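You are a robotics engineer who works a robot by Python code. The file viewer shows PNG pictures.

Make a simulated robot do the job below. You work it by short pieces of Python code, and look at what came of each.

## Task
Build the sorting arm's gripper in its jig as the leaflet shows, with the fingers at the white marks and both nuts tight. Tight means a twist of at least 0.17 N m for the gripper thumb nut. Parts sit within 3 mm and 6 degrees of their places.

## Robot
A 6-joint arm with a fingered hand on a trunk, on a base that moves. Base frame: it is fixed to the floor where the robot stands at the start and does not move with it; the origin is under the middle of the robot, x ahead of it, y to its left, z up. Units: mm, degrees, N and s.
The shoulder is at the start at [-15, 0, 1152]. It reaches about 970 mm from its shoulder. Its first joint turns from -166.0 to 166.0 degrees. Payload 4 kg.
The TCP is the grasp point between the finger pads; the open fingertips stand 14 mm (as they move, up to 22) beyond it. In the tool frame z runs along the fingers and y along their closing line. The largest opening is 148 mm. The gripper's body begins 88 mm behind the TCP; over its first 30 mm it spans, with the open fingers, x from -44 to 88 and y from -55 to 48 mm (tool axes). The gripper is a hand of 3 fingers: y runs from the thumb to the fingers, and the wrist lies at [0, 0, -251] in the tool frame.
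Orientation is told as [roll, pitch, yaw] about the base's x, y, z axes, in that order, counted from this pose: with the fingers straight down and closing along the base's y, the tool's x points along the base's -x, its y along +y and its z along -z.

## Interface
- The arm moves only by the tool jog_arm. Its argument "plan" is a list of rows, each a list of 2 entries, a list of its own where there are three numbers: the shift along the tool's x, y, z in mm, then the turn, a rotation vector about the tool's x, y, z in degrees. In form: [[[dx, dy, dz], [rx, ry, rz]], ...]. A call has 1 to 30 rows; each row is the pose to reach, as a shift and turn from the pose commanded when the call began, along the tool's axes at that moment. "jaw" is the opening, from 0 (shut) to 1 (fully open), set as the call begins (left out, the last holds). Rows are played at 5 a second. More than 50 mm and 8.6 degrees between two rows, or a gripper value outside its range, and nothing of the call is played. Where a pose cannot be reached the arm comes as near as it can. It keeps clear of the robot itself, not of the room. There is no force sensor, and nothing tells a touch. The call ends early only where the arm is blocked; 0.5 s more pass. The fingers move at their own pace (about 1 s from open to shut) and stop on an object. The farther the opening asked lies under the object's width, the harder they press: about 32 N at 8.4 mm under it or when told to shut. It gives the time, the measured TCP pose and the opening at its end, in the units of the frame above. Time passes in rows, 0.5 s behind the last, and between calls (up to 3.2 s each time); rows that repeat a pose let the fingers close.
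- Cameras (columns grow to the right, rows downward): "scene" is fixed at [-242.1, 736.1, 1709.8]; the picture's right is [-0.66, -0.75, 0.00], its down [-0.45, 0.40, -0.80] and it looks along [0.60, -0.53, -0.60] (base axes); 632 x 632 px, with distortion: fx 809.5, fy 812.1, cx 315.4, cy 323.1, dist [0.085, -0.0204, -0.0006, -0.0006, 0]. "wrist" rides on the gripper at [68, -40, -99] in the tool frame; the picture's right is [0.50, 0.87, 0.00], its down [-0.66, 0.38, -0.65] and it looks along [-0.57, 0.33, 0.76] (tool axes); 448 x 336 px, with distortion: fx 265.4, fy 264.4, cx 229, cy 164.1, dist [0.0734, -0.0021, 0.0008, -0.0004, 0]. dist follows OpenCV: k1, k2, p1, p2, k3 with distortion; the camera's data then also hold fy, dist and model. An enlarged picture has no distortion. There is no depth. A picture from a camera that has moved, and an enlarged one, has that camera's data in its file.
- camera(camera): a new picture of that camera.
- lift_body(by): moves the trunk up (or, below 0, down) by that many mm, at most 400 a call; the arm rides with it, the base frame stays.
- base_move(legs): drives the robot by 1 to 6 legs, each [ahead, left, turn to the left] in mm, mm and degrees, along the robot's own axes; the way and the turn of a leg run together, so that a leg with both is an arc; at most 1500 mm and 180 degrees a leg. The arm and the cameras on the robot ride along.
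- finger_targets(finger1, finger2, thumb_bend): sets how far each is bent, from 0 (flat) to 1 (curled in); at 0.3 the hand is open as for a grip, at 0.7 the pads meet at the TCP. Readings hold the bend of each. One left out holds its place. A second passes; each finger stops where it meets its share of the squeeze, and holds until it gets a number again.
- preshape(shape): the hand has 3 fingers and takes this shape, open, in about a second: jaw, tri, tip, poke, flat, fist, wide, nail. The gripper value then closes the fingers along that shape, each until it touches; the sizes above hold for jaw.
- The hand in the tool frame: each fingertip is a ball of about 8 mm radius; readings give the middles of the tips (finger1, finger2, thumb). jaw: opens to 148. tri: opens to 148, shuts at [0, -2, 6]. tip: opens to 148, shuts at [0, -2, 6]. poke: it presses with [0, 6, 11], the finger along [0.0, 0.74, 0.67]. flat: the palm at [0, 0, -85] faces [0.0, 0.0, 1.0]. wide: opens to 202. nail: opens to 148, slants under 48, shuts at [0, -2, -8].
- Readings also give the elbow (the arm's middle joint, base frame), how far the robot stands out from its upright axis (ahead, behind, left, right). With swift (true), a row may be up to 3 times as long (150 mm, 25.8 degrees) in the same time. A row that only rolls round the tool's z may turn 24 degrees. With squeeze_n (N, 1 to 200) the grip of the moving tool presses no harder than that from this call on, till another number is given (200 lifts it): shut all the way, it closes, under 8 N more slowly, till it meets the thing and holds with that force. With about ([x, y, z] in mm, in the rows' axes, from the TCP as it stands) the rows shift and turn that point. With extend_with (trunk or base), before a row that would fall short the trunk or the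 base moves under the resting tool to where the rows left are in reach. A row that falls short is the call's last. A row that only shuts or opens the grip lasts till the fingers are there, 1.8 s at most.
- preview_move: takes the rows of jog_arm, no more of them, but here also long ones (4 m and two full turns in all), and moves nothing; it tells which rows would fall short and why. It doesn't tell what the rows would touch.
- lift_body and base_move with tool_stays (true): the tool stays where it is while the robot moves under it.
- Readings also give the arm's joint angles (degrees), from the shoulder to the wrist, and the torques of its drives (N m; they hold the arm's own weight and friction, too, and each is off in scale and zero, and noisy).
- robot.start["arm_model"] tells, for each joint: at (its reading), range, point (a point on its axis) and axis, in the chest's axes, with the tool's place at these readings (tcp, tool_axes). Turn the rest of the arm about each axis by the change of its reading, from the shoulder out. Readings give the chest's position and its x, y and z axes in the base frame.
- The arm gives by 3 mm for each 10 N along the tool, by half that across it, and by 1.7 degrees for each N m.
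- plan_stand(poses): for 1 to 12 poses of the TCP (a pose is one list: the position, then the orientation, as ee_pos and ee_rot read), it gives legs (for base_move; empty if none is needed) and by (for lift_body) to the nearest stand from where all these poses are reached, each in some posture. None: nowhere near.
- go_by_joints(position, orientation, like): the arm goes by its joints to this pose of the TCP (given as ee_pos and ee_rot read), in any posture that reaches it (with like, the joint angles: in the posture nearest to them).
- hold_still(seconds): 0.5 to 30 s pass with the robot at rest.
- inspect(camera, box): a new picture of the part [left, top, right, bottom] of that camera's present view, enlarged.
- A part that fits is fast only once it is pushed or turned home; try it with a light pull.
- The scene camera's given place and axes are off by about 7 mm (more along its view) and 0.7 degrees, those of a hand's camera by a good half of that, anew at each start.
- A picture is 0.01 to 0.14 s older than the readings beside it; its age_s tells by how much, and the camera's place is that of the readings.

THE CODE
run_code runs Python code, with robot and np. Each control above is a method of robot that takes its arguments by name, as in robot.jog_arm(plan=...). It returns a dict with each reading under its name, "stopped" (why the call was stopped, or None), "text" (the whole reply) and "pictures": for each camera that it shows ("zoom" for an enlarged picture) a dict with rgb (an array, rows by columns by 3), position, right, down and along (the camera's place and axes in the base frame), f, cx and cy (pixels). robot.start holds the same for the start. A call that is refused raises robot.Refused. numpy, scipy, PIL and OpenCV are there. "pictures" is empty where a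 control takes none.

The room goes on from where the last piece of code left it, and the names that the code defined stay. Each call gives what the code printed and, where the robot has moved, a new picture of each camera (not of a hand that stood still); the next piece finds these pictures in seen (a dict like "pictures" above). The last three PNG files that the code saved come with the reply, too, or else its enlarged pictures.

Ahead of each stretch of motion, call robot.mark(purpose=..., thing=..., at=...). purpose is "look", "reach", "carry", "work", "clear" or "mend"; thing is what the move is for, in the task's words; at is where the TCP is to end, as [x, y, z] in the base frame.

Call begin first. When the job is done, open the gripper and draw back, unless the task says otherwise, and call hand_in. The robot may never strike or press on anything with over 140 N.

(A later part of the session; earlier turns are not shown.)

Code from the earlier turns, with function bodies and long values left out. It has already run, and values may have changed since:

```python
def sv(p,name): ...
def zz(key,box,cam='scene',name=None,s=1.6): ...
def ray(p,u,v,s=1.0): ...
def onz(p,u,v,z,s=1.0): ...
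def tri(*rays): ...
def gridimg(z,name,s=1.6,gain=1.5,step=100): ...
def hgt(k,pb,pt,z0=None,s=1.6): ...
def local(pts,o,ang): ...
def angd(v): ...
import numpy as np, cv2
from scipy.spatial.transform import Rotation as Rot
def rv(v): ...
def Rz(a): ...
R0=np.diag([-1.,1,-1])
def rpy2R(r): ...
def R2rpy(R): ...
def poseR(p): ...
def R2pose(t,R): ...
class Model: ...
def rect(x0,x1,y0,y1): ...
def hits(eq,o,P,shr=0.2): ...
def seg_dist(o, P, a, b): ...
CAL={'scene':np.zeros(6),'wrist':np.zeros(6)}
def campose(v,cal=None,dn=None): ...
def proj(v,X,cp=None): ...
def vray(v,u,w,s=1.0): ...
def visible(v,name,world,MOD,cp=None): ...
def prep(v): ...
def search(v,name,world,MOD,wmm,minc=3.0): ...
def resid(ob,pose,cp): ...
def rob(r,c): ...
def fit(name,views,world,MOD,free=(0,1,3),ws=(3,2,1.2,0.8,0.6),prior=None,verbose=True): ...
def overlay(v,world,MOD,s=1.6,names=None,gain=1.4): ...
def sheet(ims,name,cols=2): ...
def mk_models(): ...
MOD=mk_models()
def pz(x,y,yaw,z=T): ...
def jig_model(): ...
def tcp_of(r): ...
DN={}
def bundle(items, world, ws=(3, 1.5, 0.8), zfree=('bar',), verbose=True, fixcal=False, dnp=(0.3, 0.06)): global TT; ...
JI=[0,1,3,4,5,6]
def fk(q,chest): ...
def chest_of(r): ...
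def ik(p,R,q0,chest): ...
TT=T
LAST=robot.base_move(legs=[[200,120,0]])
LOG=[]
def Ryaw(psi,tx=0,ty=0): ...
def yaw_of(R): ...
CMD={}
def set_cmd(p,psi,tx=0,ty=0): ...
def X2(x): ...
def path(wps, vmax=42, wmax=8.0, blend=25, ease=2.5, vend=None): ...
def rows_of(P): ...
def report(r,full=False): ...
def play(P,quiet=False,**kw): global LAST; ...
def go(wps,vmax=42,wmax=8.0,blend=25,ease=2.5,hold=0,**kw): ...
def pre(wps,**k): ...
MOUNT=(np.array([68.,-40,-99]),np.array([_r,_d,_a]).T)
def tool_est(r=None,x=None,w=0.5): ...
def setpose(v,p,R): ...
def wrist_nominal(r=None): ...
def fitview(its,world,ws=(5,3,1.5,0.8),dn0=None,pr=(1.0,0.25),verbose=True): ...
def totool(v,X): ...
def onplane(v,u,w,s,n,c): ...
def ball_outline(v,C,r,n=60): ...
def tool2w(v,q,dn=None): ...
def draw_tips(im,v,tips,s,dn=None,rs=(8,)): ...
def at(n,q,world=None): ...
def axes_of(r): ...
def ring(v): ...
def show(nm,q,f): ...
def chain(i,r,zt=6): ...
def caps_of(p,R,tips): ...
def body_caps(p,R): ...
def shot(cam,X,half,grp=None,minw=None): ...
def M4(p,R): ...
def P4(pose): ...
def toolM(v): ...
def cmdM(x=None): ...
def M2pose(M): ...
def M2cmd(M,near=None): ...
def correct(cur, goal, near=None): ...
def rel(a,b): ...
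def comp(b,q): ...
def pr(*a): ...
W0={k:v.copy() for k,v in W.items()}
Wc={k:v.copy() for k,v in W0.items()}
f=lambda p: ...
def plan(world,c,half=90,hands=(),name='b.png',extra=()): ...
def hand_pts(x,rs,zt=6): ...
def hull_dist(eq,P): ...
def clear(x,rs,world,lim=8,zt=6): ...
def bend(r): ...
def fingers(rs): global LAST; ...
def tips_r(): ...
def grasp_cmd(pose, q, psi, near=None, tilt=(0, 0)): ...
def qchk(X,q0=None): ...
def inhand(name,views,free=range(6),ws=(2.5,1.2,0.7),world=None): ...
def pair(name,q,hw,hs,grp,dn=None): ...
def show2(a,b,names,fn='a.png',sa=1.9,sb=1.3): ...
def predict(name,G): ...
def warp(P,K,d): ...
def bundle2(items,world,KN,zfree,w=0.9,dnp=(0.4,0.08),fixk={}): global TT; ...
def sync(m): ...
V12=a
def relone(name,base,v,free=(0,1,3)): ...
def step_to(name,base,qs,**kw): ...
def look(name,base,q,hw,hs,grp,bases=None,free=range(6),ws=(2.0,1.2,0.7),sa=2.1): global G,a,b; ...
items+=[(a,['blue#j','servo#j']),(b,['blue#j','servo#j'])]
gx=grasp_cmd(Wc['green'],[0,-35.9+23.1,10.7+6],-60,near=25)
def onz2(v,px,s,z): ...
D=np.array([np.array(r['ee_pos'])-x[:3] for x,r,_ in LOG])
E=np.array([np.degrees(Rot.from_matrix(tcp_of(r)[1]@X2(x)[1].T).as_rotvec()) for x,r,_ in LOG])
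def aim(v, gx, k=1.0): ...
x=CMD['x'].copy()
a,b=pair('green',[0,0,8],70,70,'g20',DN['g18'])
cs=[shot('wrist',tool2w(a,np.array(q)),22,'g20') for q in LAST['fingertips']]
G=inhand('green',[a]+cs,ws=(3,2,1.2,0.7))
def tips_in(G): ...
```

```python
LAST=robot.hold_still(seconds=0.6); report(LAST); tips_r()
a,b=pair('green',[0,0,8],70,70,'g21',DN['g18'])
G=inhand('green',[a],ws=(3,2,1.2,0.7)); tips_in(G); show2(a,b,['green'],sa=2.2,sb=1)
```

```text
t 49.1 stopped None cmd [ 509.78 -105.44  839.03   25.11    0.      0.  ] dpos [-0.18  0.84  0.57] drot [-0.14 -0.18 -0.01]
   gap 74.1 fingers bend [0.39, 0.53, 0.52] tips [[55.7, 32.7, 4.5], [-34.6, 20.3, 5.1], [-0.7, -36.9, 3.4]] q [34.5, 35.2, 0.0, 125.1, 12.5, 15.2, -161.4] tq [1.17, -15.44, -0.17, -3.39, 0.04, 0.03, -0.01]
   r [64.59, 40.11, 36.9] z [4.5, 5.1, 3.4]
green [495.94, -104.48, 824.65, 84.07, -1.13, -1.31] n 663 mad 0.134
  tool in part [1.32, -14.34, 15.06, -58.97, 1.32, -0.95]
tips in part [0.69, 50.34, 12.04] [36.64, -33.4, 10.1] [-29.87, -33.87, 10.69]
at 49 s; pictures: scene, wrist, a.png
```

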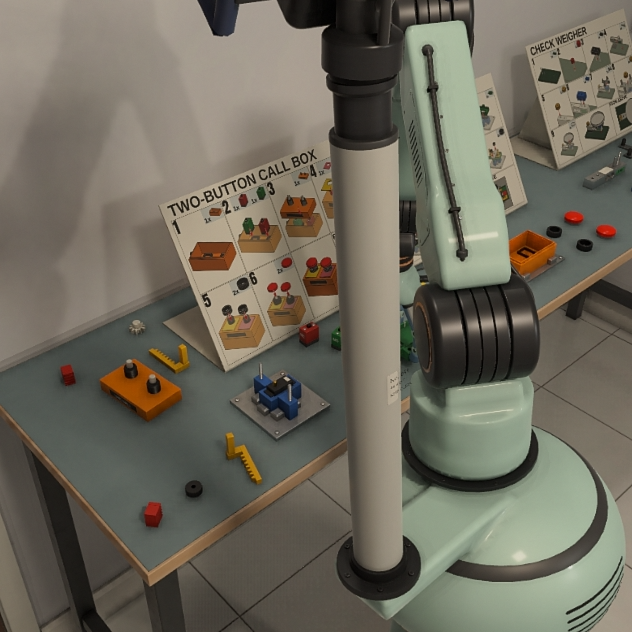

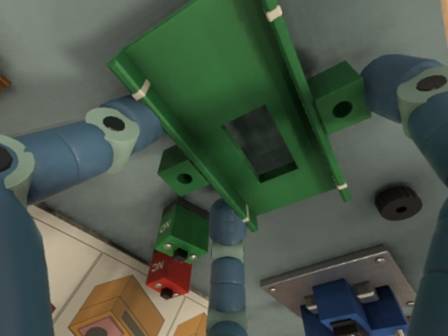

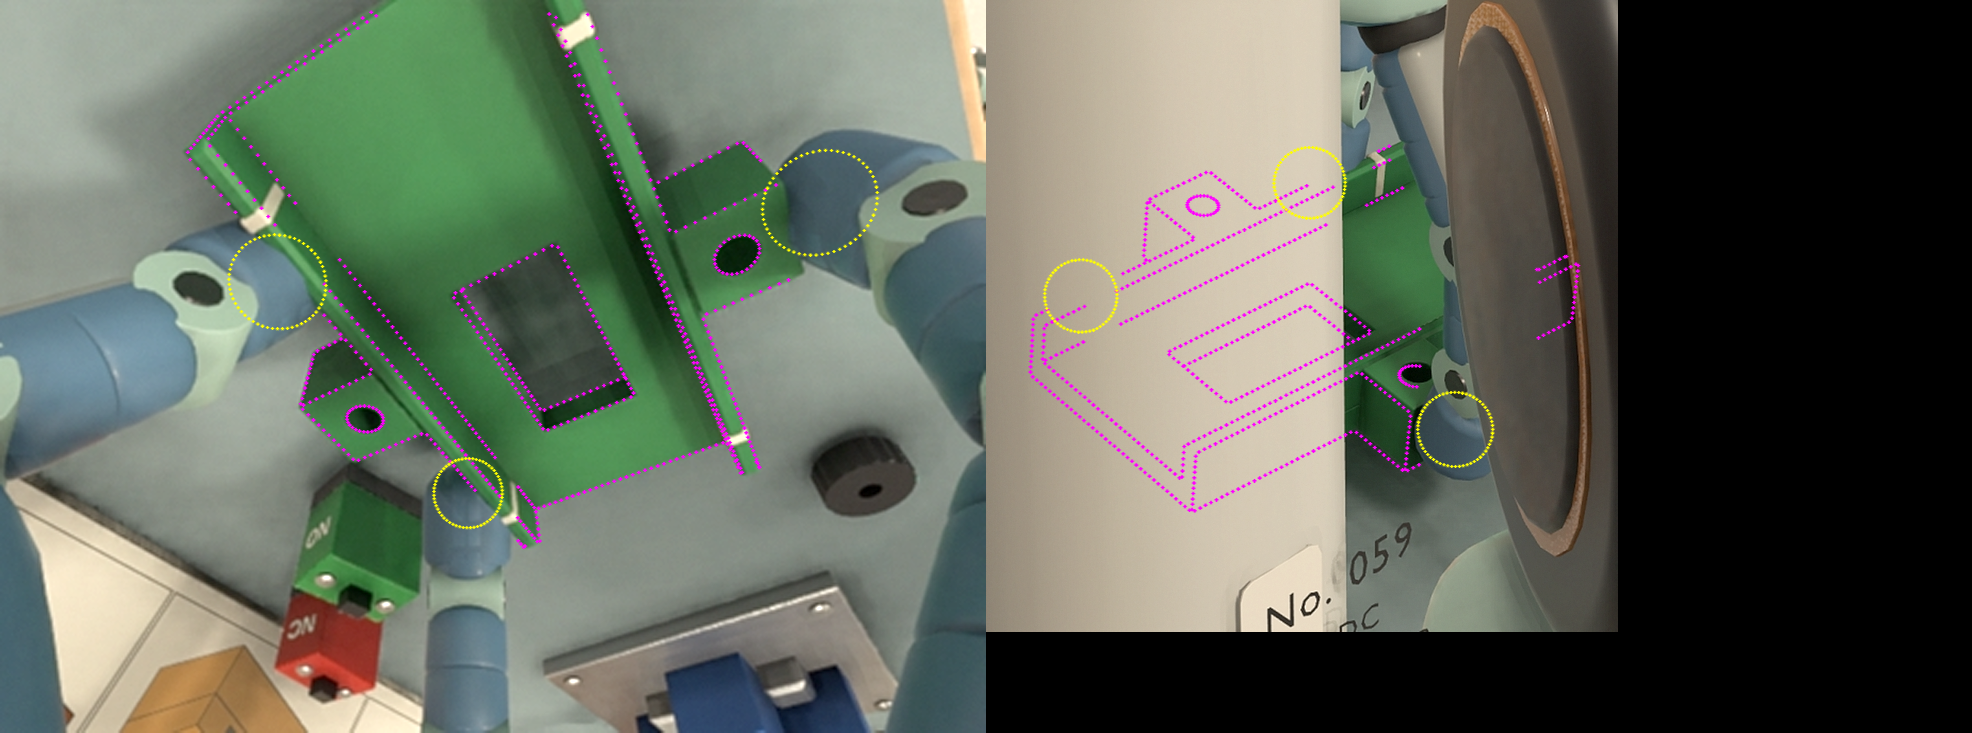

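```python
goal=comp(Wc['blue'],[0,0,67.5,0]); x=M2cmd(P4(goal)@np.linalg.inv(G),-150); x[:3]-=[0.1,0.3,0.4]; pr(x); c=CMD['x'].copy()
w1=c.copy(); w1[2]=876; w1[3]-=12; w1[1]+=8
w2=x.copy(); w2[2]=903; w2[1]=25; w2[3]=-95; w2[0]=512
w3=x.copy(); w3[2]=903
P=path([w1,w2,w3,x],blend=12); print(qchk(P[::4]+[P[-1]]))
play(P); tips_r(); predict('green',G)
a,b=pair('green',[0,0,0],72,68,'g22')
aj=[shot('wrist',at('jig',q,Wc),30,'g22') for q in ([55,45,0],[-40,45,0])]
fitview([(v,['jig','blue','servo']) for v in [a]+aj],Wc,ws=(2,1.2,0.7),pr=(0.7,0.1))
predict('green',G); G=inhand('green',[a,b]); tips_in(G); show2(a,b,['green','blue','servo','jig'],sa=2.1); pr('rel',rel(Wc['green'],Wc['blue']))
```

```text
[518.86, 134.22, 891.65, -148.48, -0.94, -1.33]
[[  34.6   34.3  125.3   11.9   16.  -158.3    0. ]
 [  31.2   27.7  129.1    9.5   18.2 -122.8    0. ]
 [  26.3   24.8  132.6    8.4   16.7  -85.     0. ]
 [  20.8   22.2  135.5    6.4   15.7  -45.6    0. ]
 [  13.6   20.   137.8    2.9   15.    -3.2    0. ]
 [   2.2   19.6  138.6   -2.7   14.7   45.4    0. ]
 [  -2.7   21.7  138.2   -5.7   13.1   66.9    0. ]]
t 54.3 stopped None cmd [ 518.86  134.22  891.65 -148.48   -0.94   -1.33] dpos [0.44 0.28 0.45] drot [ 0.11  0.   -0.03]
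   gap 74.1 fingers bend [0.39, 0.53, 0.52] tips [[55.7, 33.3, 4.8], [-34.6, 20.3, 5.1], [-0.7, -36.9, 3.4]] q [-2.8, 21.4, 0.0, 138.0, -5.2, 13.6, 66.5] tq [-0.46, -12.12, -0.1, -3.41, 0.12, -0.09, 0.0]
   r [64.89, 40.11, 36.9] z [4.8, 5.1, 3.4]
view offset [0.8, 0.64, 0.9, -0.05, 0.06, 0.05] [('jig', 117, 0.44), ('blue', 138, 0.2), ('servo', 76, 0.09), ('jig', 3, 0.55), ('blue', 40, 0.06), ('servo', 3, 0.22), ('jig', 27, 0.05), ('blue', 103, 0.08)]
green [534.22, 136.48, 877.68, -89.52, -0.25, 0.01] n 1273 mad 0.169
  tool in part [1.43, -14.35, 15.08, -58.93, 1.27, -0.69]
tips in part [1.25, 50.63, 11.72] [36.74, -33.4, 9.98] [-29.77, -33.92, 10.87]
rel [-0.51, 0.94, 68.2, -0.0, -0.01, -0.25]
at 54 s; pictures: scene, wrist, a.png
```

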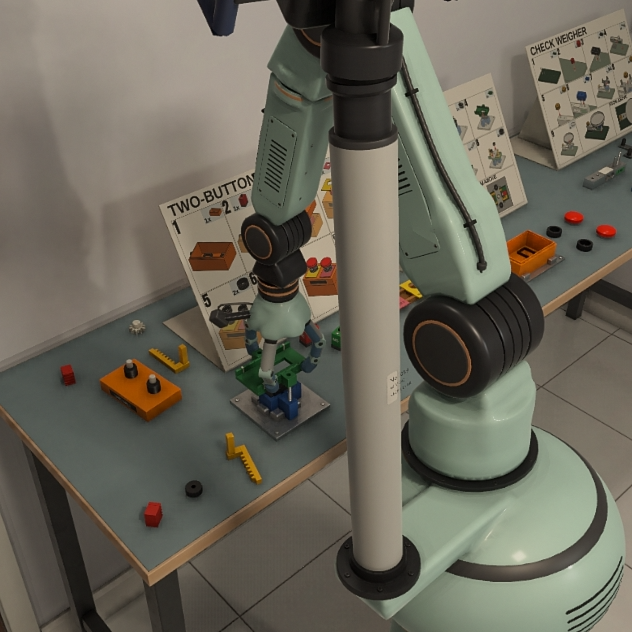

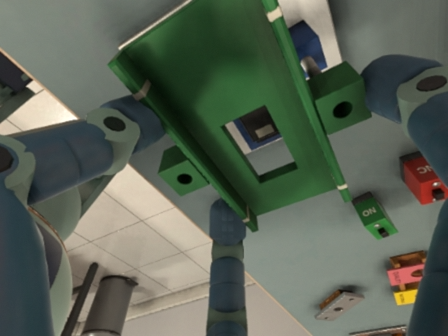

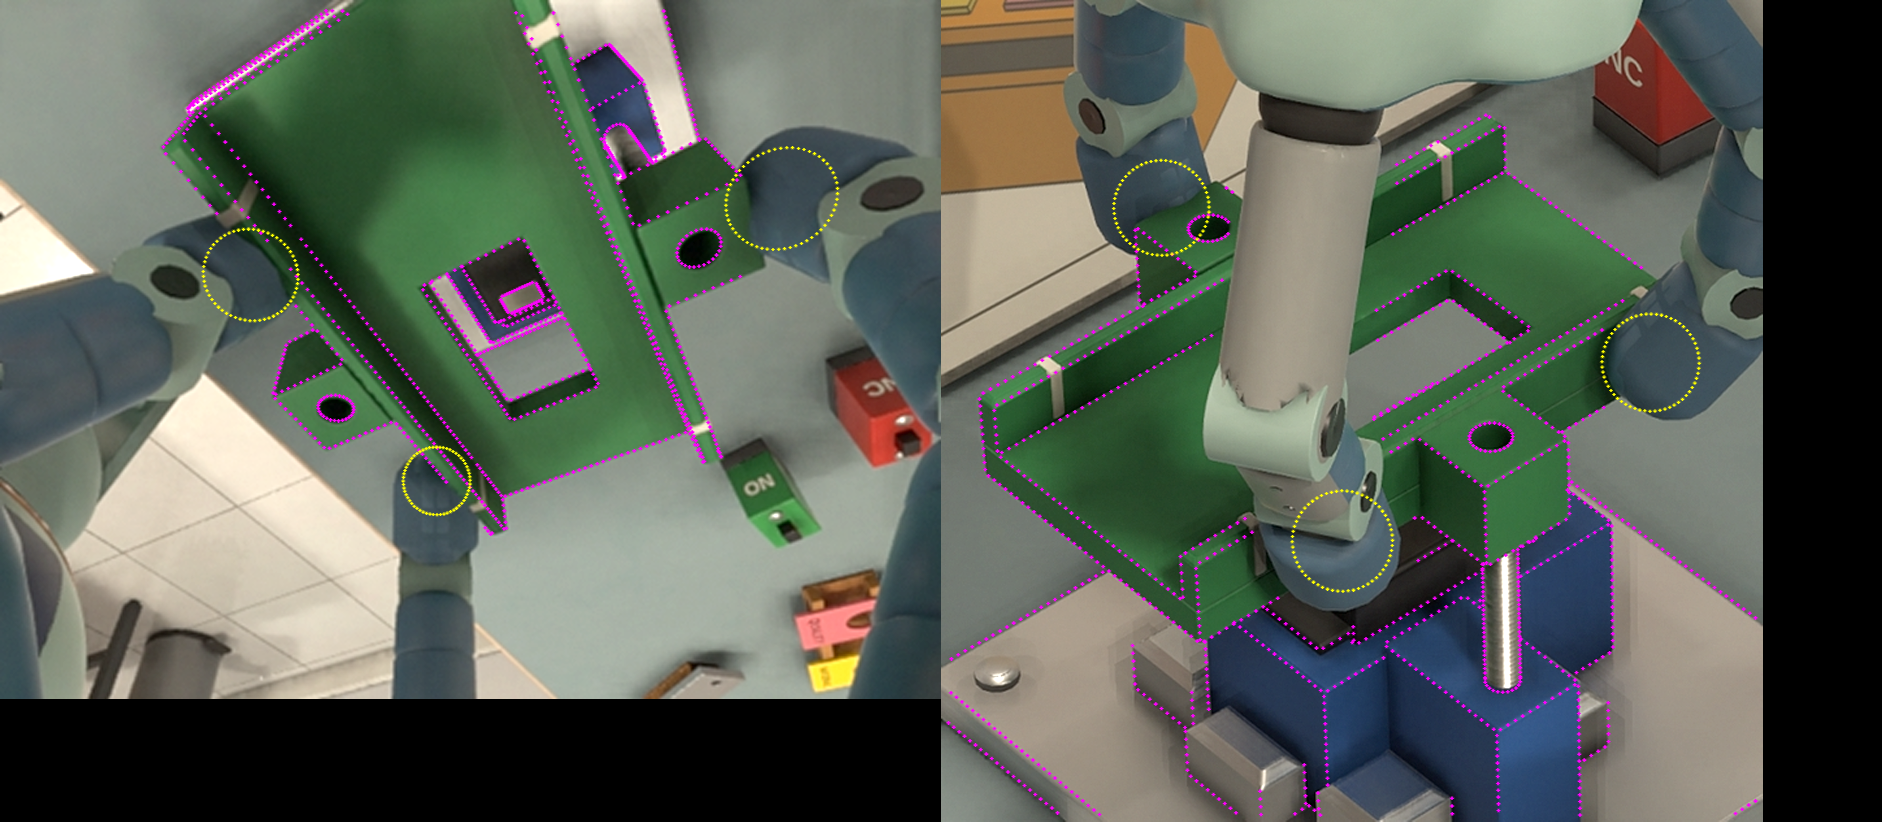

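```python
relone('green','blue',b)
step_to('green','blue',[[0.1,0,66,0],[0.1,0,56,0]],vmax=4)
look('green','blue',[0,0,0],72,68,'g23',bases=['blue','servo','jig']); tips_in(G)
```

```text
rel by scene [-0.58, 0.98, 68.2, -0.11, -0.01, -0.25]
t 55.5 stopped None cmd [ 517.93  133.54  879.44 -148.48   -0.68   -1.34] dpos [-0.43  0.96  0.96] drot [-0.14  0.01  0.07]
   gap 74.1 fingers bend [0.39, 0.53, 0.52] tips [[55.7, 33.3, 4.8], [-33.7, 19.2, 5.0], [-0.7, -36.9, 3.4]] q [-2.7, 23.5, 0.0, 138.1, -5.9, 11.4, 67.0] tq [0.01, -12.93, -0.22, -2.88, 0.04, -0.05, -0.01]
view offset [1.18, 0.52, 1.05, -0.04, -0.04, 0.02] [('blue', 118, 0.08), ('servo', 103, 0.09), ('jig', 130, 0.25)]
green [533.23, 135.98, 865.8, -89.45, -0.18, -0.01] n 1265 mad 0.167
  tool in part [1.35, -14.34, 15.17, -58.97, 1.35, -0.62]
rel [-0.02, -0.06, 56.31, 0.06, 0.01, -0.18]
  rel by wrist [0.07, -0.08, 56.31, 0.08, 0.01, -0.18]
  rel by scene [-0.23, -0.27, 56.31, -0.03, 0.01, -0.18]
tips in part [1.22, 50.65, 11.9] [35.23, -33.2, 10.09] [-29.86, -33.87, 10.97]
at 56 s; pictures: scene, wrist, a.png
```

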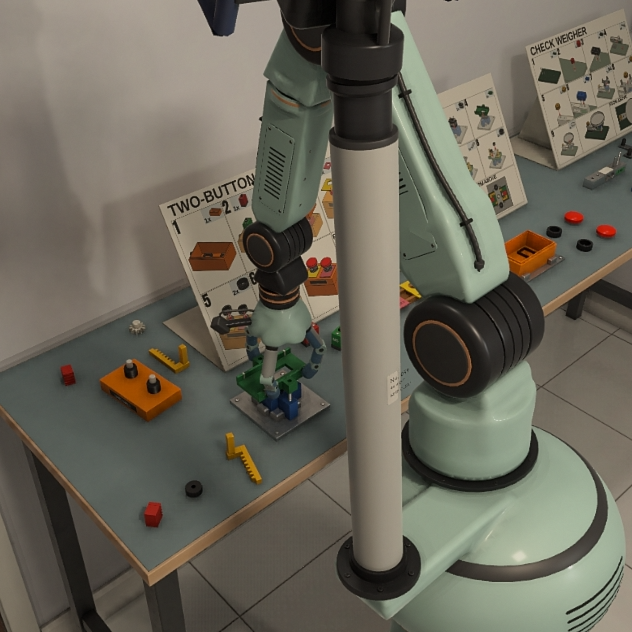

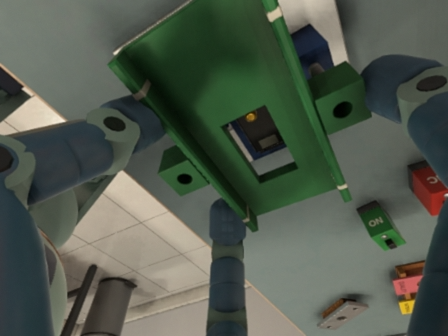

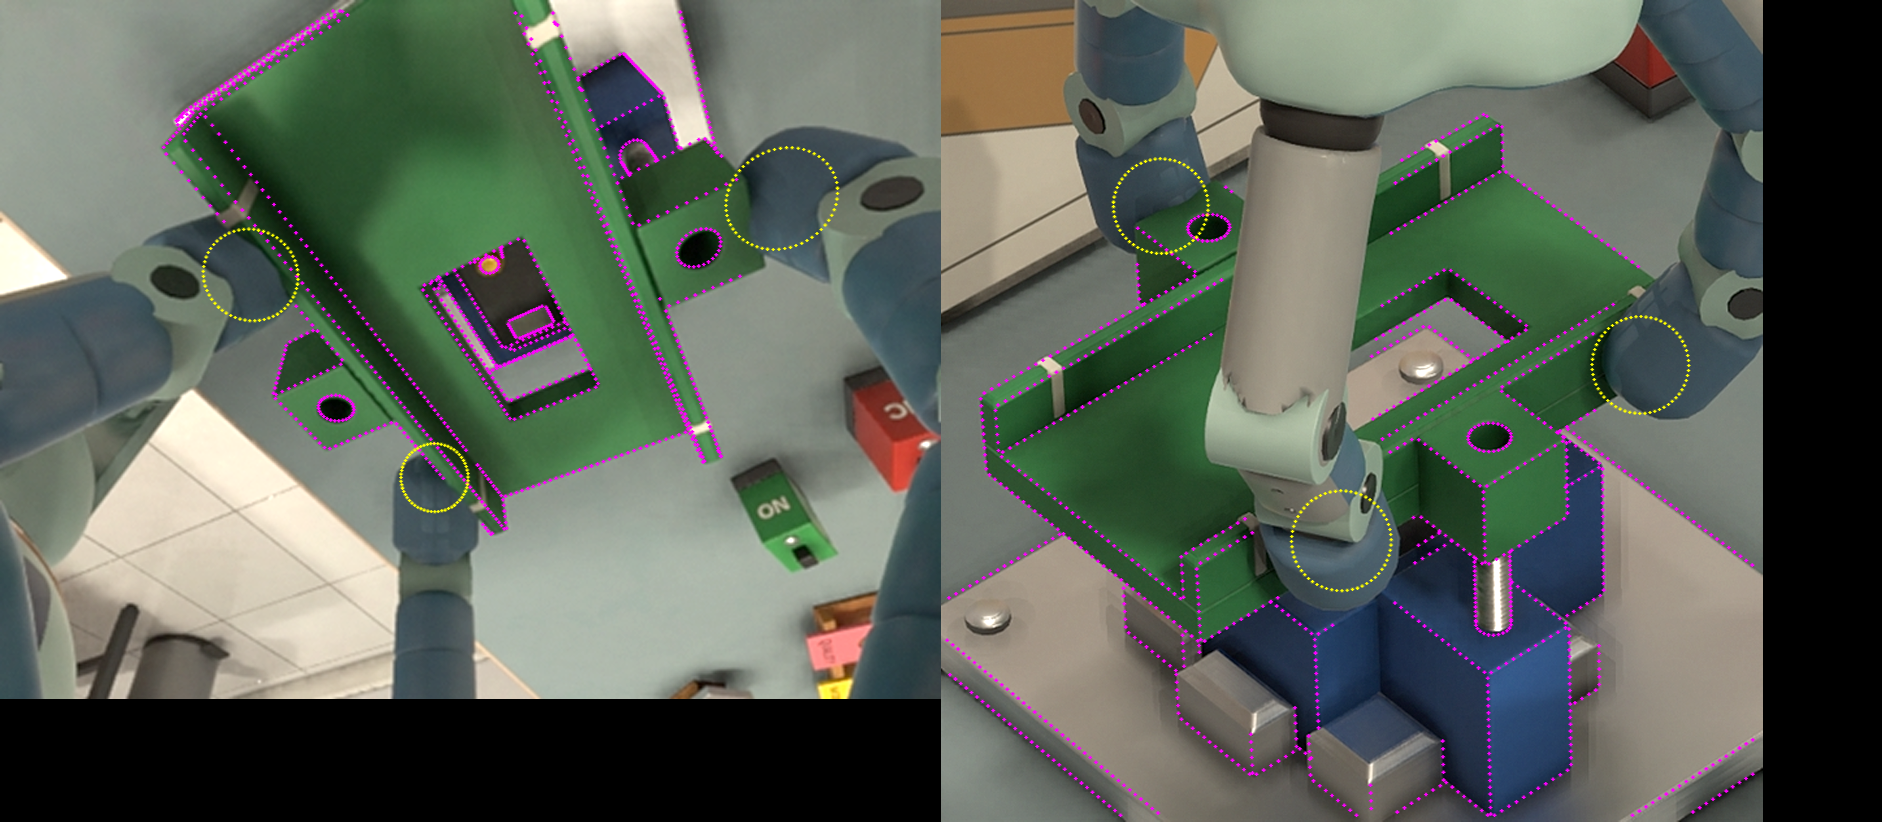

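```python
step_to('green','blue',[[0,0.1,41,0],[0,0.1,32.2,0]],vmax=6,ease=1.5)
look('green','blue',[0,0,0],72,68,'g24',bases=['blue','servo','jig']); tips_in(G)
```

```text
t 57.0 stopped None cmd [ 518.09  133.49  855.32 -148.54   -0.5    -1.32] dpos [0.41 0.21 0.98] drot [-0.19 -0.04  0.23]
   gap 74.1 fingers bend [0.39, 0.53, 0.52] tips [[55.7, 33.3, 4.8], [-33.7, 19.2, 5.0], [-0.7, -36.9, 3.4]] q [-2.6, 27.7, 0.0, 137.7, -8.9, 7.6, 69.9] tq [-0.05, -13.43, 0.21, -2.29, 0.12, 0.05, -0.06]
view offset [0.87, 0.84, 1.34, -0.03, -0.07, -0.01] [('blue', 142, 0.09), ('servo', 149, 0.31), ('jig', 89, 0.25)]
green [533.55, 135.93, 842.25, -89.42, -0.03, 0.25] n 1168 mad 0.179
  tool in part [1.35, -14.47, 14.84, -59.02, 1.66, -0.6]
rel [0.04, 0.27, 32.76, 0.1, -0.25, -0.03]
  rel by wrist [-0.07, 0.26, 32.76, 0.02, -0.25, -0.03]
  rel by scene [-0.19, 0.11, 32.76, 0.13, -0.25, -0.03]
tips in part [1.27, 50.54, 11.91] [35.21, -33.33, 9.65] [-29.88, -33.95, 10.54]
at 57 s; pictures: scene, wrist, a.png
```

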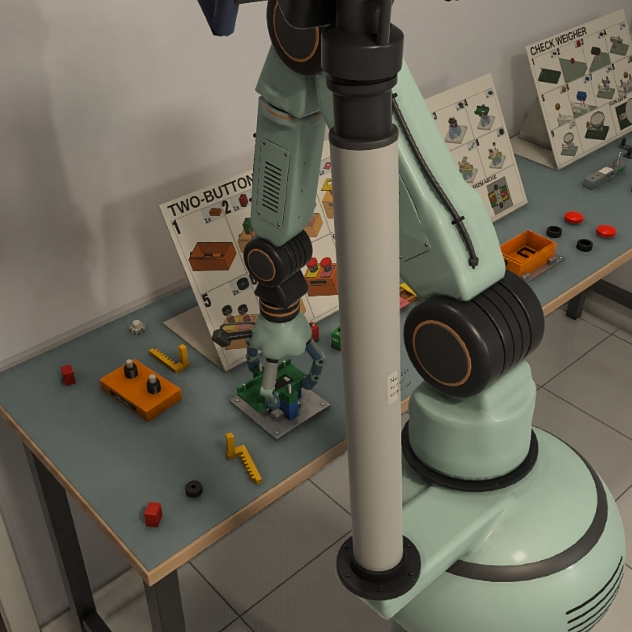

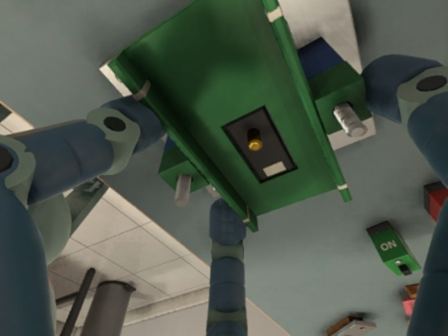

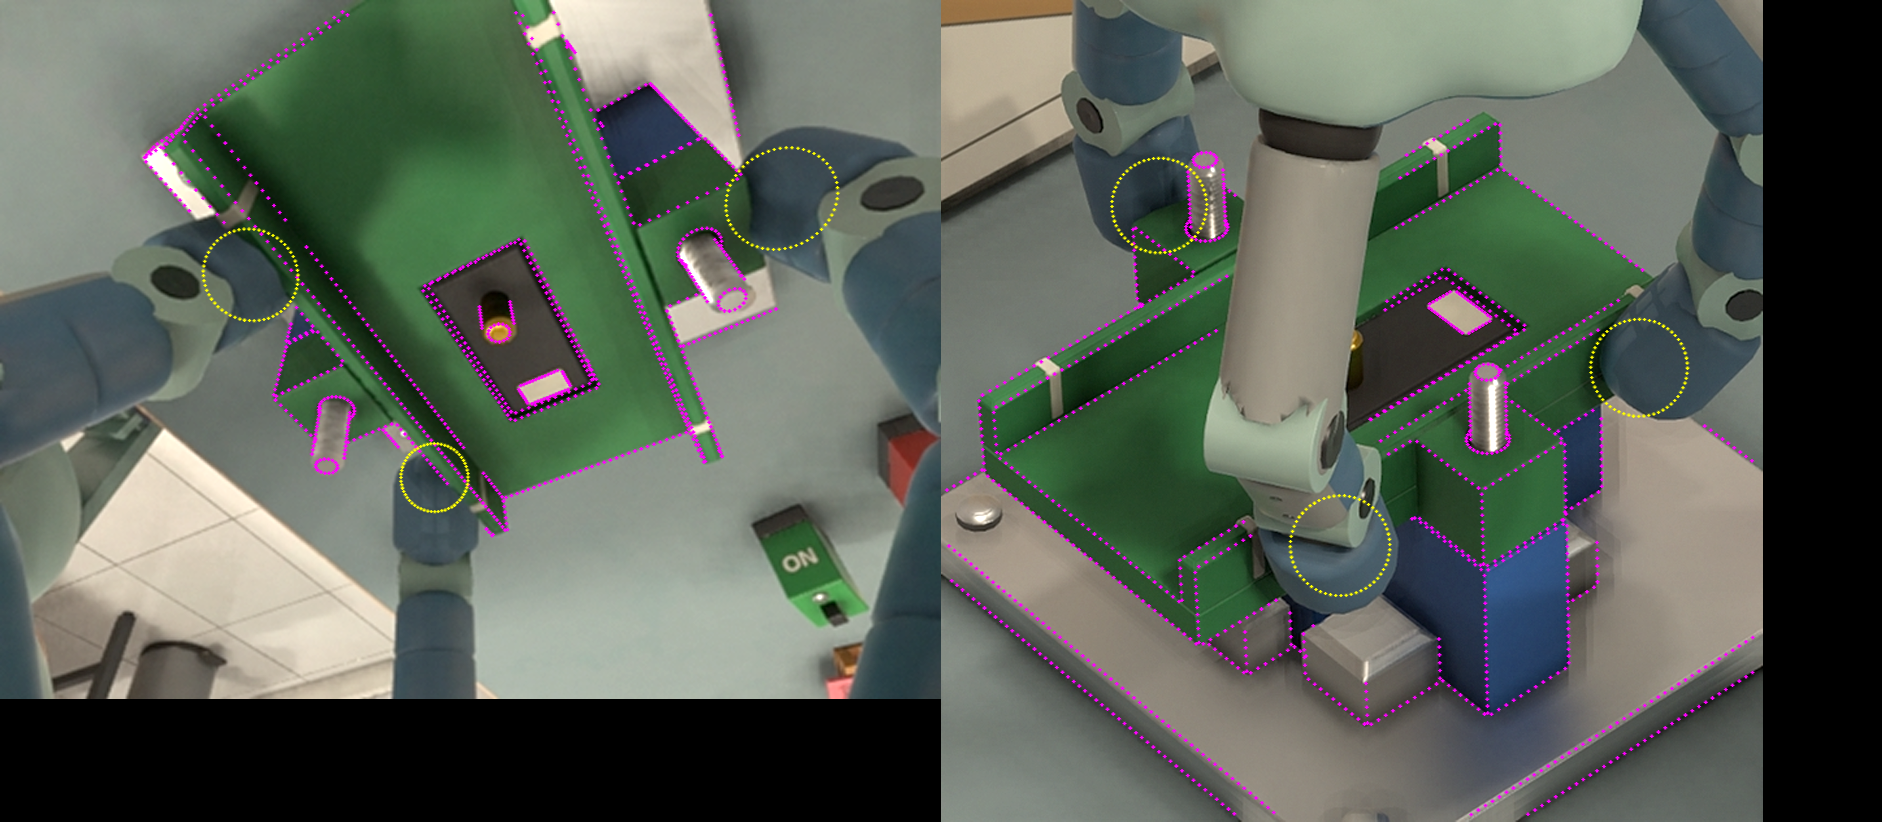

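```python
c=CMD['x'].copy()
robot.mark(purpose='clear',thing='green guide',at=[c[0]+4,c[1]+8,908])
P=path([[c[0],c[1],885,c[3],0,0],[c[0]+4,c[1]+8,908,c[3]+8,0,0]],vmax=30,ease=1.6,blend=8)
play([c,c]+P,jaw=(2*73-16)/148)
a,b=pair('green',[0,0,5],72,68,'g25')
fitview([(a,['blue','servo','jig','green'])],Wc,ws=(2,1.2,0.7),pr=(0.7,0.1))
fit('green',[a,b],Wc,MOD,free=range(6),ws=(1.2,0.7)); pr('rel',rel(Wc['green'],Wc['blue'])); show2(a,b,['green','servo','blue'],sa=2.1)
A25,B25=a,b
e1=shot('scene',[800,145,1050],45); e2=shot('scene',[790,160,830],120)
sheet([overlay(e1,Wc,MOD,1.2,[]),overlay(e2,Wc,MOD,1.6,[])],'b.png')
sheet([overlay(V12,Wc,MOD,1,[])],'c.png')
```

```text
t 58.5 stopped None cmd [ 522.09  141.49  908.   -140.54    0.      0.  ] dpos [ 0.21 -0.19  1.4 ] drot [-0.01 -0.14  0.34]
   gap 131.6 jaw bend [0.35, 0.35, 0.34] tips [[64.1, 36.7, 6.2], [-62.5, 36.3, 6.3], [-0.1, -73.0, 5.8]] q [-3.4, 19.1, 0.0, 136.5, -1.2, 18.6, 55.0] tq [0.43, -11.6, -0.17, -3.26, 0.14, -0.03, -0.06]
view offset [0.64, 0.98, 1.09, -0.01, -0.13, 0.01] [('blue', 172, 0.13), ('servo', 159, 0.37), ('jig', 208, 0.22), ('green', 702, 0.2)]
green [533.69, 136.17, 842.28, -89.46, -0.04, 0.15] n 1299 mad 0.14
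rel [-0.21, 0.4, 32.79, 0.05, -0.15, -0.04]
at 59 s; pictures: scene, wrist, a.png, c.png
```

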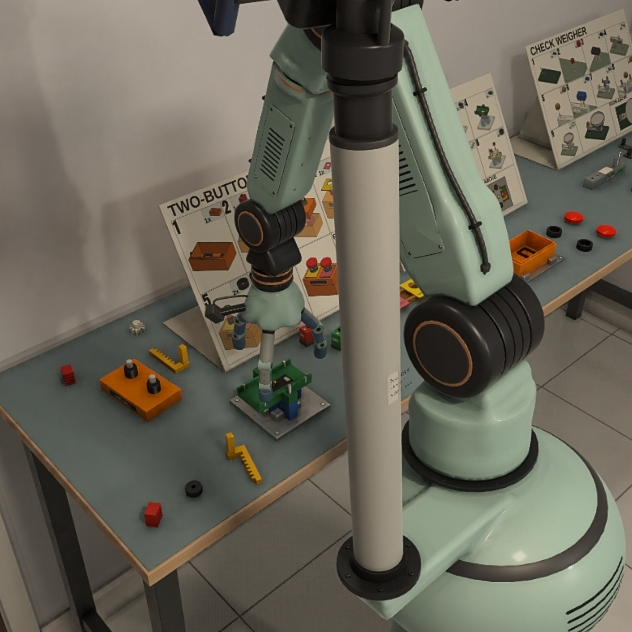

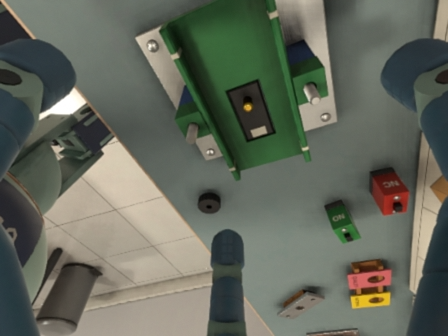

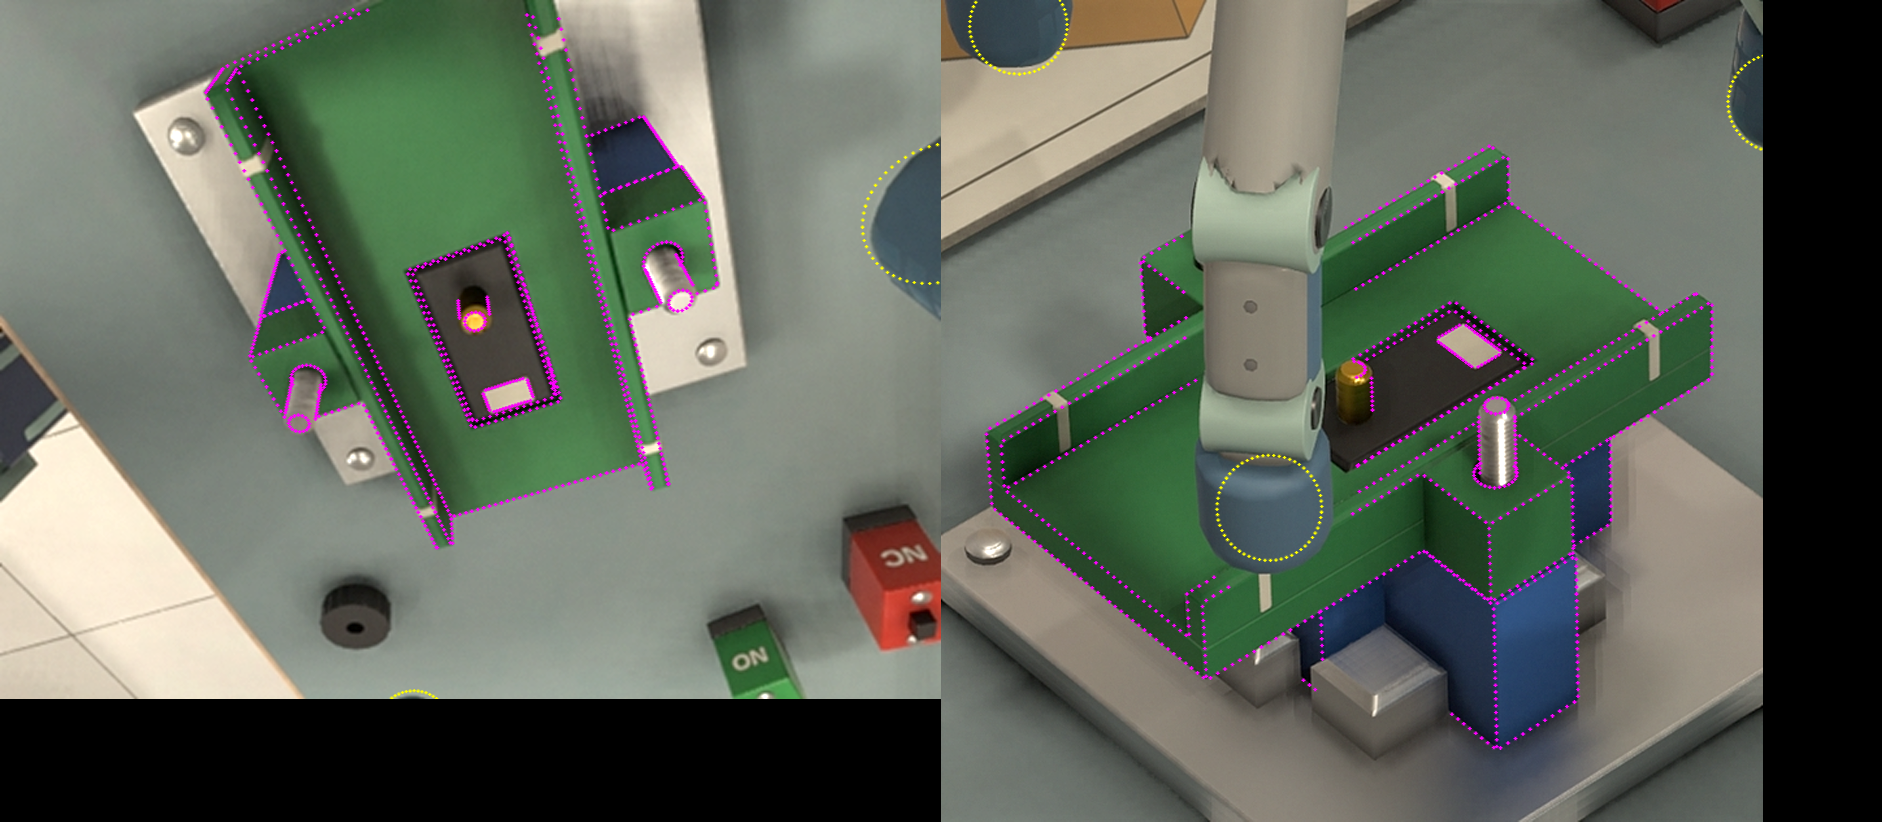

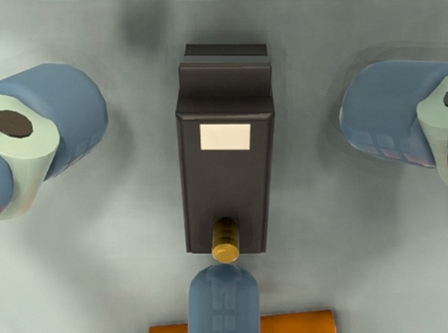

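```python
W0['green#j']=Wc['green'].copy(); W0['green#j'][4:]=0; MOD['green#j']=MOD['green']; W0['servo#j'][4:]=0
wj=shot('wrist',at('jig',[0,0,0],Wc),95,'g25'); wn=shot('wrist',at('nut1',[0,0,6],Wc),20,'g25')
for v in (A25,B25,wj,wn): v['present']=['jig','blue#j','servo#j','green#j','nut1']
items+=[(A25,['blue#j','servo#j','green#j']),(B25,['blue#j','servo#j','green#j','jig']),(wj,['jig']),(wn,['nut1'])]
KN2={'green':[([-54.7,-10.5,-8.9,-3.5,3.5,8.9,30.6,54.7],False),([10.5,24,27.9,32.5,39.5,44.7],True),([0,6.5,16.5,16.8],False)]}
WXY=MOUNT[1]@CAL['wrist'][:3]
ds=bundle2(items,W0,KN2,('bar','nut1','nut2','blue#j','servo#j','green#j'),w=0.9,fixk={'green':[(2,0),(0,-3.5),(0,3.5)]},dnp=(0.5,0.08))
gridimg(e1,'e1.png',1.3); gridimg(e2,'e2.png',1.6)
```

```text
scene [-6.95, -1.14, 0.03, -0.18, 0.43, 0.08] wrist [1.7, -2.82, 7.66, 0.17, -0.12, -0.16] tool [-1.65, 2.91, 7.64] T 800.95
  bar [495.14, -269.38, 812.4, -44.75] 11.46
  blue [566.83, 382.58, 800.94, 68.74] -0.01
  blue#j [533.06, 135.55, 809.51, -89.45] 8.57
  green [497.39, -104.25, 800.96, 85.17] 0.02
  green#j [533.5, 135.82, 842.18, -89.41] 41.23
  jig [532.48, 135.36, 808.83, -89.44] 7.88
  nut1 [452.82, 12.59, 803.08, -0.0] 2.13
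  nut2 [473.65, 338.22, 802.67, -0.0] 1.72
  pad1 [467.14, 410.76, 800.93, -51.42] -0.02
  pad2 [819.19, 352.45, 800.95, 164.2] 0.0
  pinion [861.82, 193.07, 800.94, -2.74] -0.0
  rack1 [495.29, 255.14, 800.99, 162.13] 0.04
  rack2 [719.01, 187.71, 800.95, 3.33] 0.0
  servo [565.63, 268.55, 801.0, 171.33] 0.05
  servo#2 [565.92, 271.72, 800.99, 178.07] 0.04
  servo#j [533.47, 135.84, 813.47, -89.55] 12.52
  g0 [0.69, 0.44, -0.17, 0.03, -0.01, 0.06]
  g1 [-0.5, 0.27, -0.45, 0.04, -0.03, 0.03]
  g11 [-0.32, -0.34, -0.18, -0.12, 0.03, 0.04]
  g12 [0.24, -0.5, -0.68, 0.01, 0.03, -0.01]
  g17 [0.22, 0.4, -0.01, 0.03, 0.01, 0.01]
  g18 [0.31, 0.33, 0.49, 0.03, 0.0, 0.01]
  g2 [-0.3, -0.36, -0.91, -0.1, -0.0, -0.02]
  g25 [0.57, 0.52, 0.8, -0.08, -0.1, -0.0]
  g3 [-0.21, 0.09, -0.03, -0.01, -0.02, -0.01]
  g5 [-0.31, -0.6, 1.04, 0.03, -0.06, -0.06]
green x {-54.7: np.float64(-54.89), -10.5: np.float64(-10.83), -8.9: np.float64(-8.83), -3.5: np.float64(-3.5), 3.5: np.float64(3.5), 8.9: np.float64(8.86), 30.6: np.float64(30.56), 54.7: np.float64(54.61)}
green y {10.5: np.float64(10.65), 24: np.float64(23.92), 27.9: np.float64(27.86), 32.5: np.float64(32.69), 39.5: np.float64(39.37), 44.7: np.float64(44.81)}
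green z {0: np.float64(0.0), 6.5: np.float64(6.72), 16.5: np.float64(16.33), 16.8: np.float64(16.85)}
at 59 s; pictures: e1.png, e2.png
```

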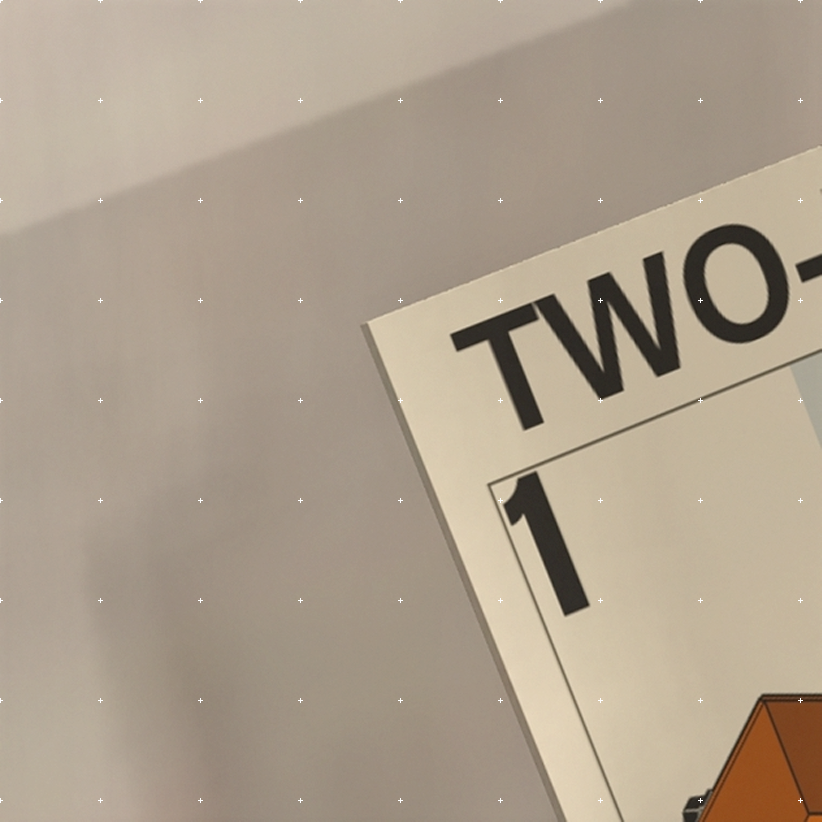

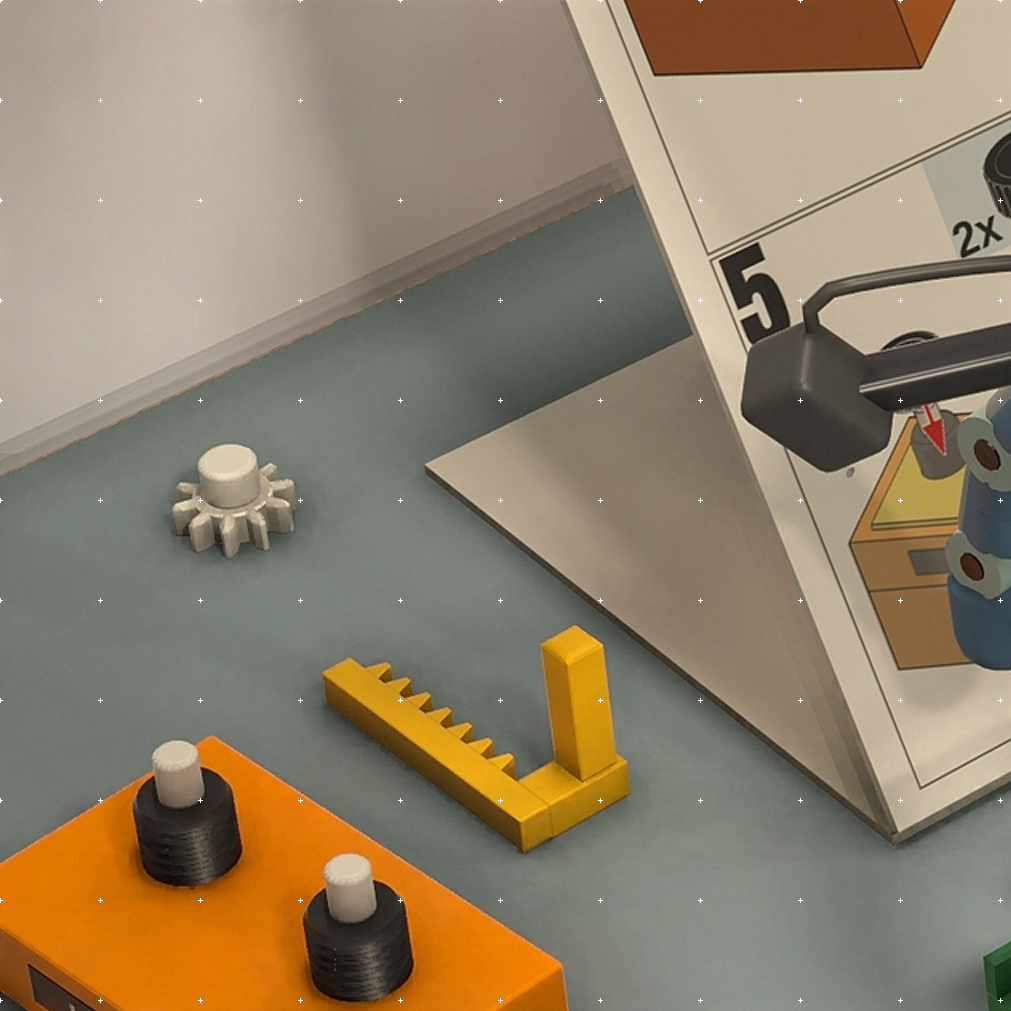

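```python
sync({**{n:n for n in Wc},'blue':'blue#j','servo':'servo#j','green':'green#j'})
bl=onz2(e2,(898,843),1.6,TT); bf=onz2(e2,(427,474),1.6,TT); pr(bl,bf,onz2(e2,(0,472),1.6,TT),onz2(e2,(630,186),1.6,TT))
o,d=vray(e1,368,322,1.3); yt=bl[1]+(bf[1]-bl[1])*0.78; tl=o+d*(yt-o[1])/d[1]; pr(tl)
ax_=(tl-bl)/np.linalg.norm(tl-bl); ay_=np.array([0.01,-1,0]); ay_-=ax_*(ay_@ax_); ay_/=np.linalg.norm(ay_); az_=np.cross(ax_,ay_); az_*=np.sign(az_[0]); LB=np.linalg.norm(tl-bl)
def board_dist(X):
    L=(X-bl)@np.array([ax_,ay_,az_]).T; return np.linalg.norm(L-np.clip(L,[0,0,0],[LB,430,4]),axis=1)
def body_pts(x,rs,q0):
    p,R=X2(np.array(list(x)+[0]*(6-len(x)),float)); q,e=ik(p,R,q0,chest_of(LAST))
    ax=axes_of({**LAST,'joint angles':q}); t=np.linspace(0,2*np.pi,36); C=np.stack([np.cos(t),np.sin(t),0*t],1); out={}
    out['palm']=np.concatenate([p+(C*50+[0,0,z])@R.T for z in np.linspace(-88,-140,8)])
    out['flange']=np.concatenate([p+(C*44+[0,0,z])@R.T for z in np.linspace(-140,-225,12)])
    out['cam']=np.concatenate([p+(C*20+[76,-44,z])@R.T for z in np.linspace(-90,-128,5)])
    w=p+R@[0,0,-250.7]; a5=ax[4][1]; f=ax[3][1]; n=np.cross(a5,f)
    out['wrist']=np.concatenate([w+s*a5+45*(np.outer(C[:,0],f)+np.outer(C[:,1],n)) for s in (-34,0,34)])
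    sq=np.array([(i,j) for i in np.linspace(-1,1,7) for j in np.linspace(-1,1,7) if max(abs(i),abs(j))==1])
    out['forearm']=np.concatenate([w-f*s+np.outer(sq[:,0]*38,a5)+np.outer(sq[:,1]*44,n) for s in np.linspace(30,320,40)])
    return out,q
def room(P,rs,lim=40,every=1):
    q=LAST['joint angles']
    for x in list(P[::every])+[P[-1]]:
        out,q=body_pts(x,rs,q); s={}
        for k,X in out.items(): s[k]=(board_dist(X).min(),920-X[:,0].max())
        for i,(X,r_) in enumerate(hand_pts(x,rs)): s['f%d'%i]=((board_dist(X)-r_).min(),920-(X[:,0]+r_).max())
        print(np.round(x,0).tolist(),np.round(q[JI]).tolist(),{k+'/'+'bw'[j]:round(float(v[j])) for k,v in s.items() for j in (0,1) if v[j]<lim})
gx=np.array([*at('pinion',[0,0,16+6],Wc),-87.3,-2.5,-1.5]); 
hv=gx.copy(); hv[:3]+=[-2,3,36]
P=path([[640,250,915,-118,0,0],[805,240,900,-92,-2.5,-1.5],hv+[-4,6,25,0,0,0],hv],blend=25); room(P,[25,25,25]); room([gx],[20,20,20])
```

```text
[658.67, 144.74, 800.95] [847.69, 147.69, 800.95] [917.91, 225.77, 800.95] [918.39, 38.4, 800.95]
[807.02, 147.04, 1064.64]
[532.0, 150.0, 909.0, -139.0, 0.0, 0.0] [-5.0, 20.0, 135.0, -1.0, 19.0, 55.0] {}
[554.0, 171.0, 910.0, -134.0, 0.0, 0.0] [-7.0, 22.0, 130.0, -2.0, 22.0, 54.0] {}
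[584.0, 199.0, 912.0, -129.0, 0.0, 0.0] [-11.0, 25.0, 124.0, -2.0, 26.0, 52.0] {}
[615.0, 227.0, 913.0, -123.0, 0.0, 0.0] [-14.0, 28.0, 117.0, -3.0, 30.0, 49.0] {}
[650.0, 247.0, 914.0, -117.0, -0.0, -0.0] [-15.0, 31.0, 109.0, -3.0, 34.0, 44.0] {}
[691.0, 247.0, 910.0, -110.0, -1.0, -0.0] [-14.0, 36.0, 100.0, -4.0, 38.0, 37.0] {}
[732.0, 244.0, 907.0, -104.0, -1.0, -1.0] [-13.0, 40.0, 91.0, -4.0, 42.0, 30.0] {'f1/b': 38}
[773.0, 242.0, 903.0, -97.0, -2.0, -1.0] [-12.0, 46.0, 81.0, -5.0, 47.0, 23.0] {}
[813.0, 233.0, 897.0, -91.0, -2.0, -1.0] [-11.0, 51.0, 70.0, -5.0, 52.0, 15.0] {}
[845.0, 210.0, 887.0, -88.0, -2.0, -2.0] [-8.0, 57.0, 60.0, -4.0, 56.0, 9.0] {'palm/b': 34, 'palm/w': 27, 'flange/b': 33, 'flange/w': 34, 'wrist/w': 31, 'f1/w': 38}
[858.0, 198.0, 868.0, -87.0, -2.0, -2.0] [-7.0, 61.0, 55.0, -4.0, 57.0, 7.0] {'palm/w': 14, 'flange/b': 30, 'flange/w': 21, 'wrist/b': 37, 'wrist/w': 18, 'forearm/b': 38, 'f0/w': 28, 'f1/w': 24}
[860.0, 196.0, 859.0, -87.0, -2.0, -2.0] [-7.0, 62.0, 54.0, -4.0, 57.0, 7.0] {'palm/w': 12, 'flange/b': 29, 'flange/w': 20, 'wrist/b': 31, 'wrist/w': 17, 'forearm/b': 29, 'f0/w': 27, 'f1/w': 22}
[860.0, 196.0, 859.0, -87.0, -2.0, -2.0] [-7.0, 62.0, 54.0, -4.0, 57.0, 7.0] {'palm/w': 12, 'flange/b': 29, 'flange/w': 20, 'wrist/b': 31, 'wrist/w': 17, 'forearm/b': 29, 'f0/w': 27, 'f1/w': 22}
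[862.0, 193.0, 823.0, -87.0, -2.0, -2.0] [-7.0, 66.0, 52.0, -4.0, 55.0, 7.0] {'palm/w': 10, 'flange/b': 31, 'flange/w': 18, 'wrist/b': 18, 'wrist/w': 15, 'forearm/b': 10, 'f0/w': 26, 'f1/w': 22}
[862.0, 193.0, 823.0, -87.0, -2.0, -2.0] [-7.0, 66.0, 52.0, -4.0, 55.0, 7.0] {'palm/w': 10, 'flange/b': 31, 'flange/w': 18, 'wrist/b': 18, 'wrist/w': 15, 'forearm/b': 10, 'f0/w': 26, 'f1/w': 22}
at 59 s; pictures: none, as the robot has not moved
```

```python
robot.mark(purpose='reach',thing='pinion',at=gx[:3].tolist())
hv=gx.copy(); hv[:3]+=[-0.6,1,22]
P=path([[640,250,915,-118,0,0],[805,240,900,-92,-2.5,-1.5],hv+[-4,6,35,0,0,0],hv],blend=25)
play(P,jaw=(2*21-16)/148,squeeze_n=10); tips_r()
a,b=pair('pinion',[0,0,16],32,40,'g26')
fitview([(a,['pinion'])],Wc,ws=(2.5,1.2,0.7),pr=(1.0,0.08)); show2(a,b,['pinion'])
pr('tool in part',M2pose(np.linalg.inv(P4(Wc['pinion']))@toolM(a)@M4([0,0,0],R0)))
c1=shot('scene',[820,170,1075],110); gridimg(c1,'b.png',1.3)
```

```text
t 61.6 stopped None cmd [861.22 194.07 844.94 -87.3   -2.5   -1.5 ] dpos [ 0.38 -0.37  1.96] drot [0.15 0.29 0.12]
   gap 26.5 jaw bend [0.63, 0.63, 0.63] tips [[18.1, 10.9, 6.3], [-18.9, 11.3, 5.6], [0.9, -21.8, 6.1]] q [-6.9, 63.6, 0.0, 53.0, -3.8, 56.6, 6.2] tq [-0.89, -23.78, -0.16, -6.84, -0.02, 0.13, -0.03]
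   r [21.12, 22.02, 21.8] z [6.3, 5.6, 6.1]
view offset [-0.73, 0.22, -0.47, -0.0, 0.0, 0.0] [('pinion', 327, 0.11)]
tool in part [-1.19, 0.99, 44.51, -84.49, -2.35, -1.47]
at 62 s; pictures: scene, wrist, a.png, b.png
```

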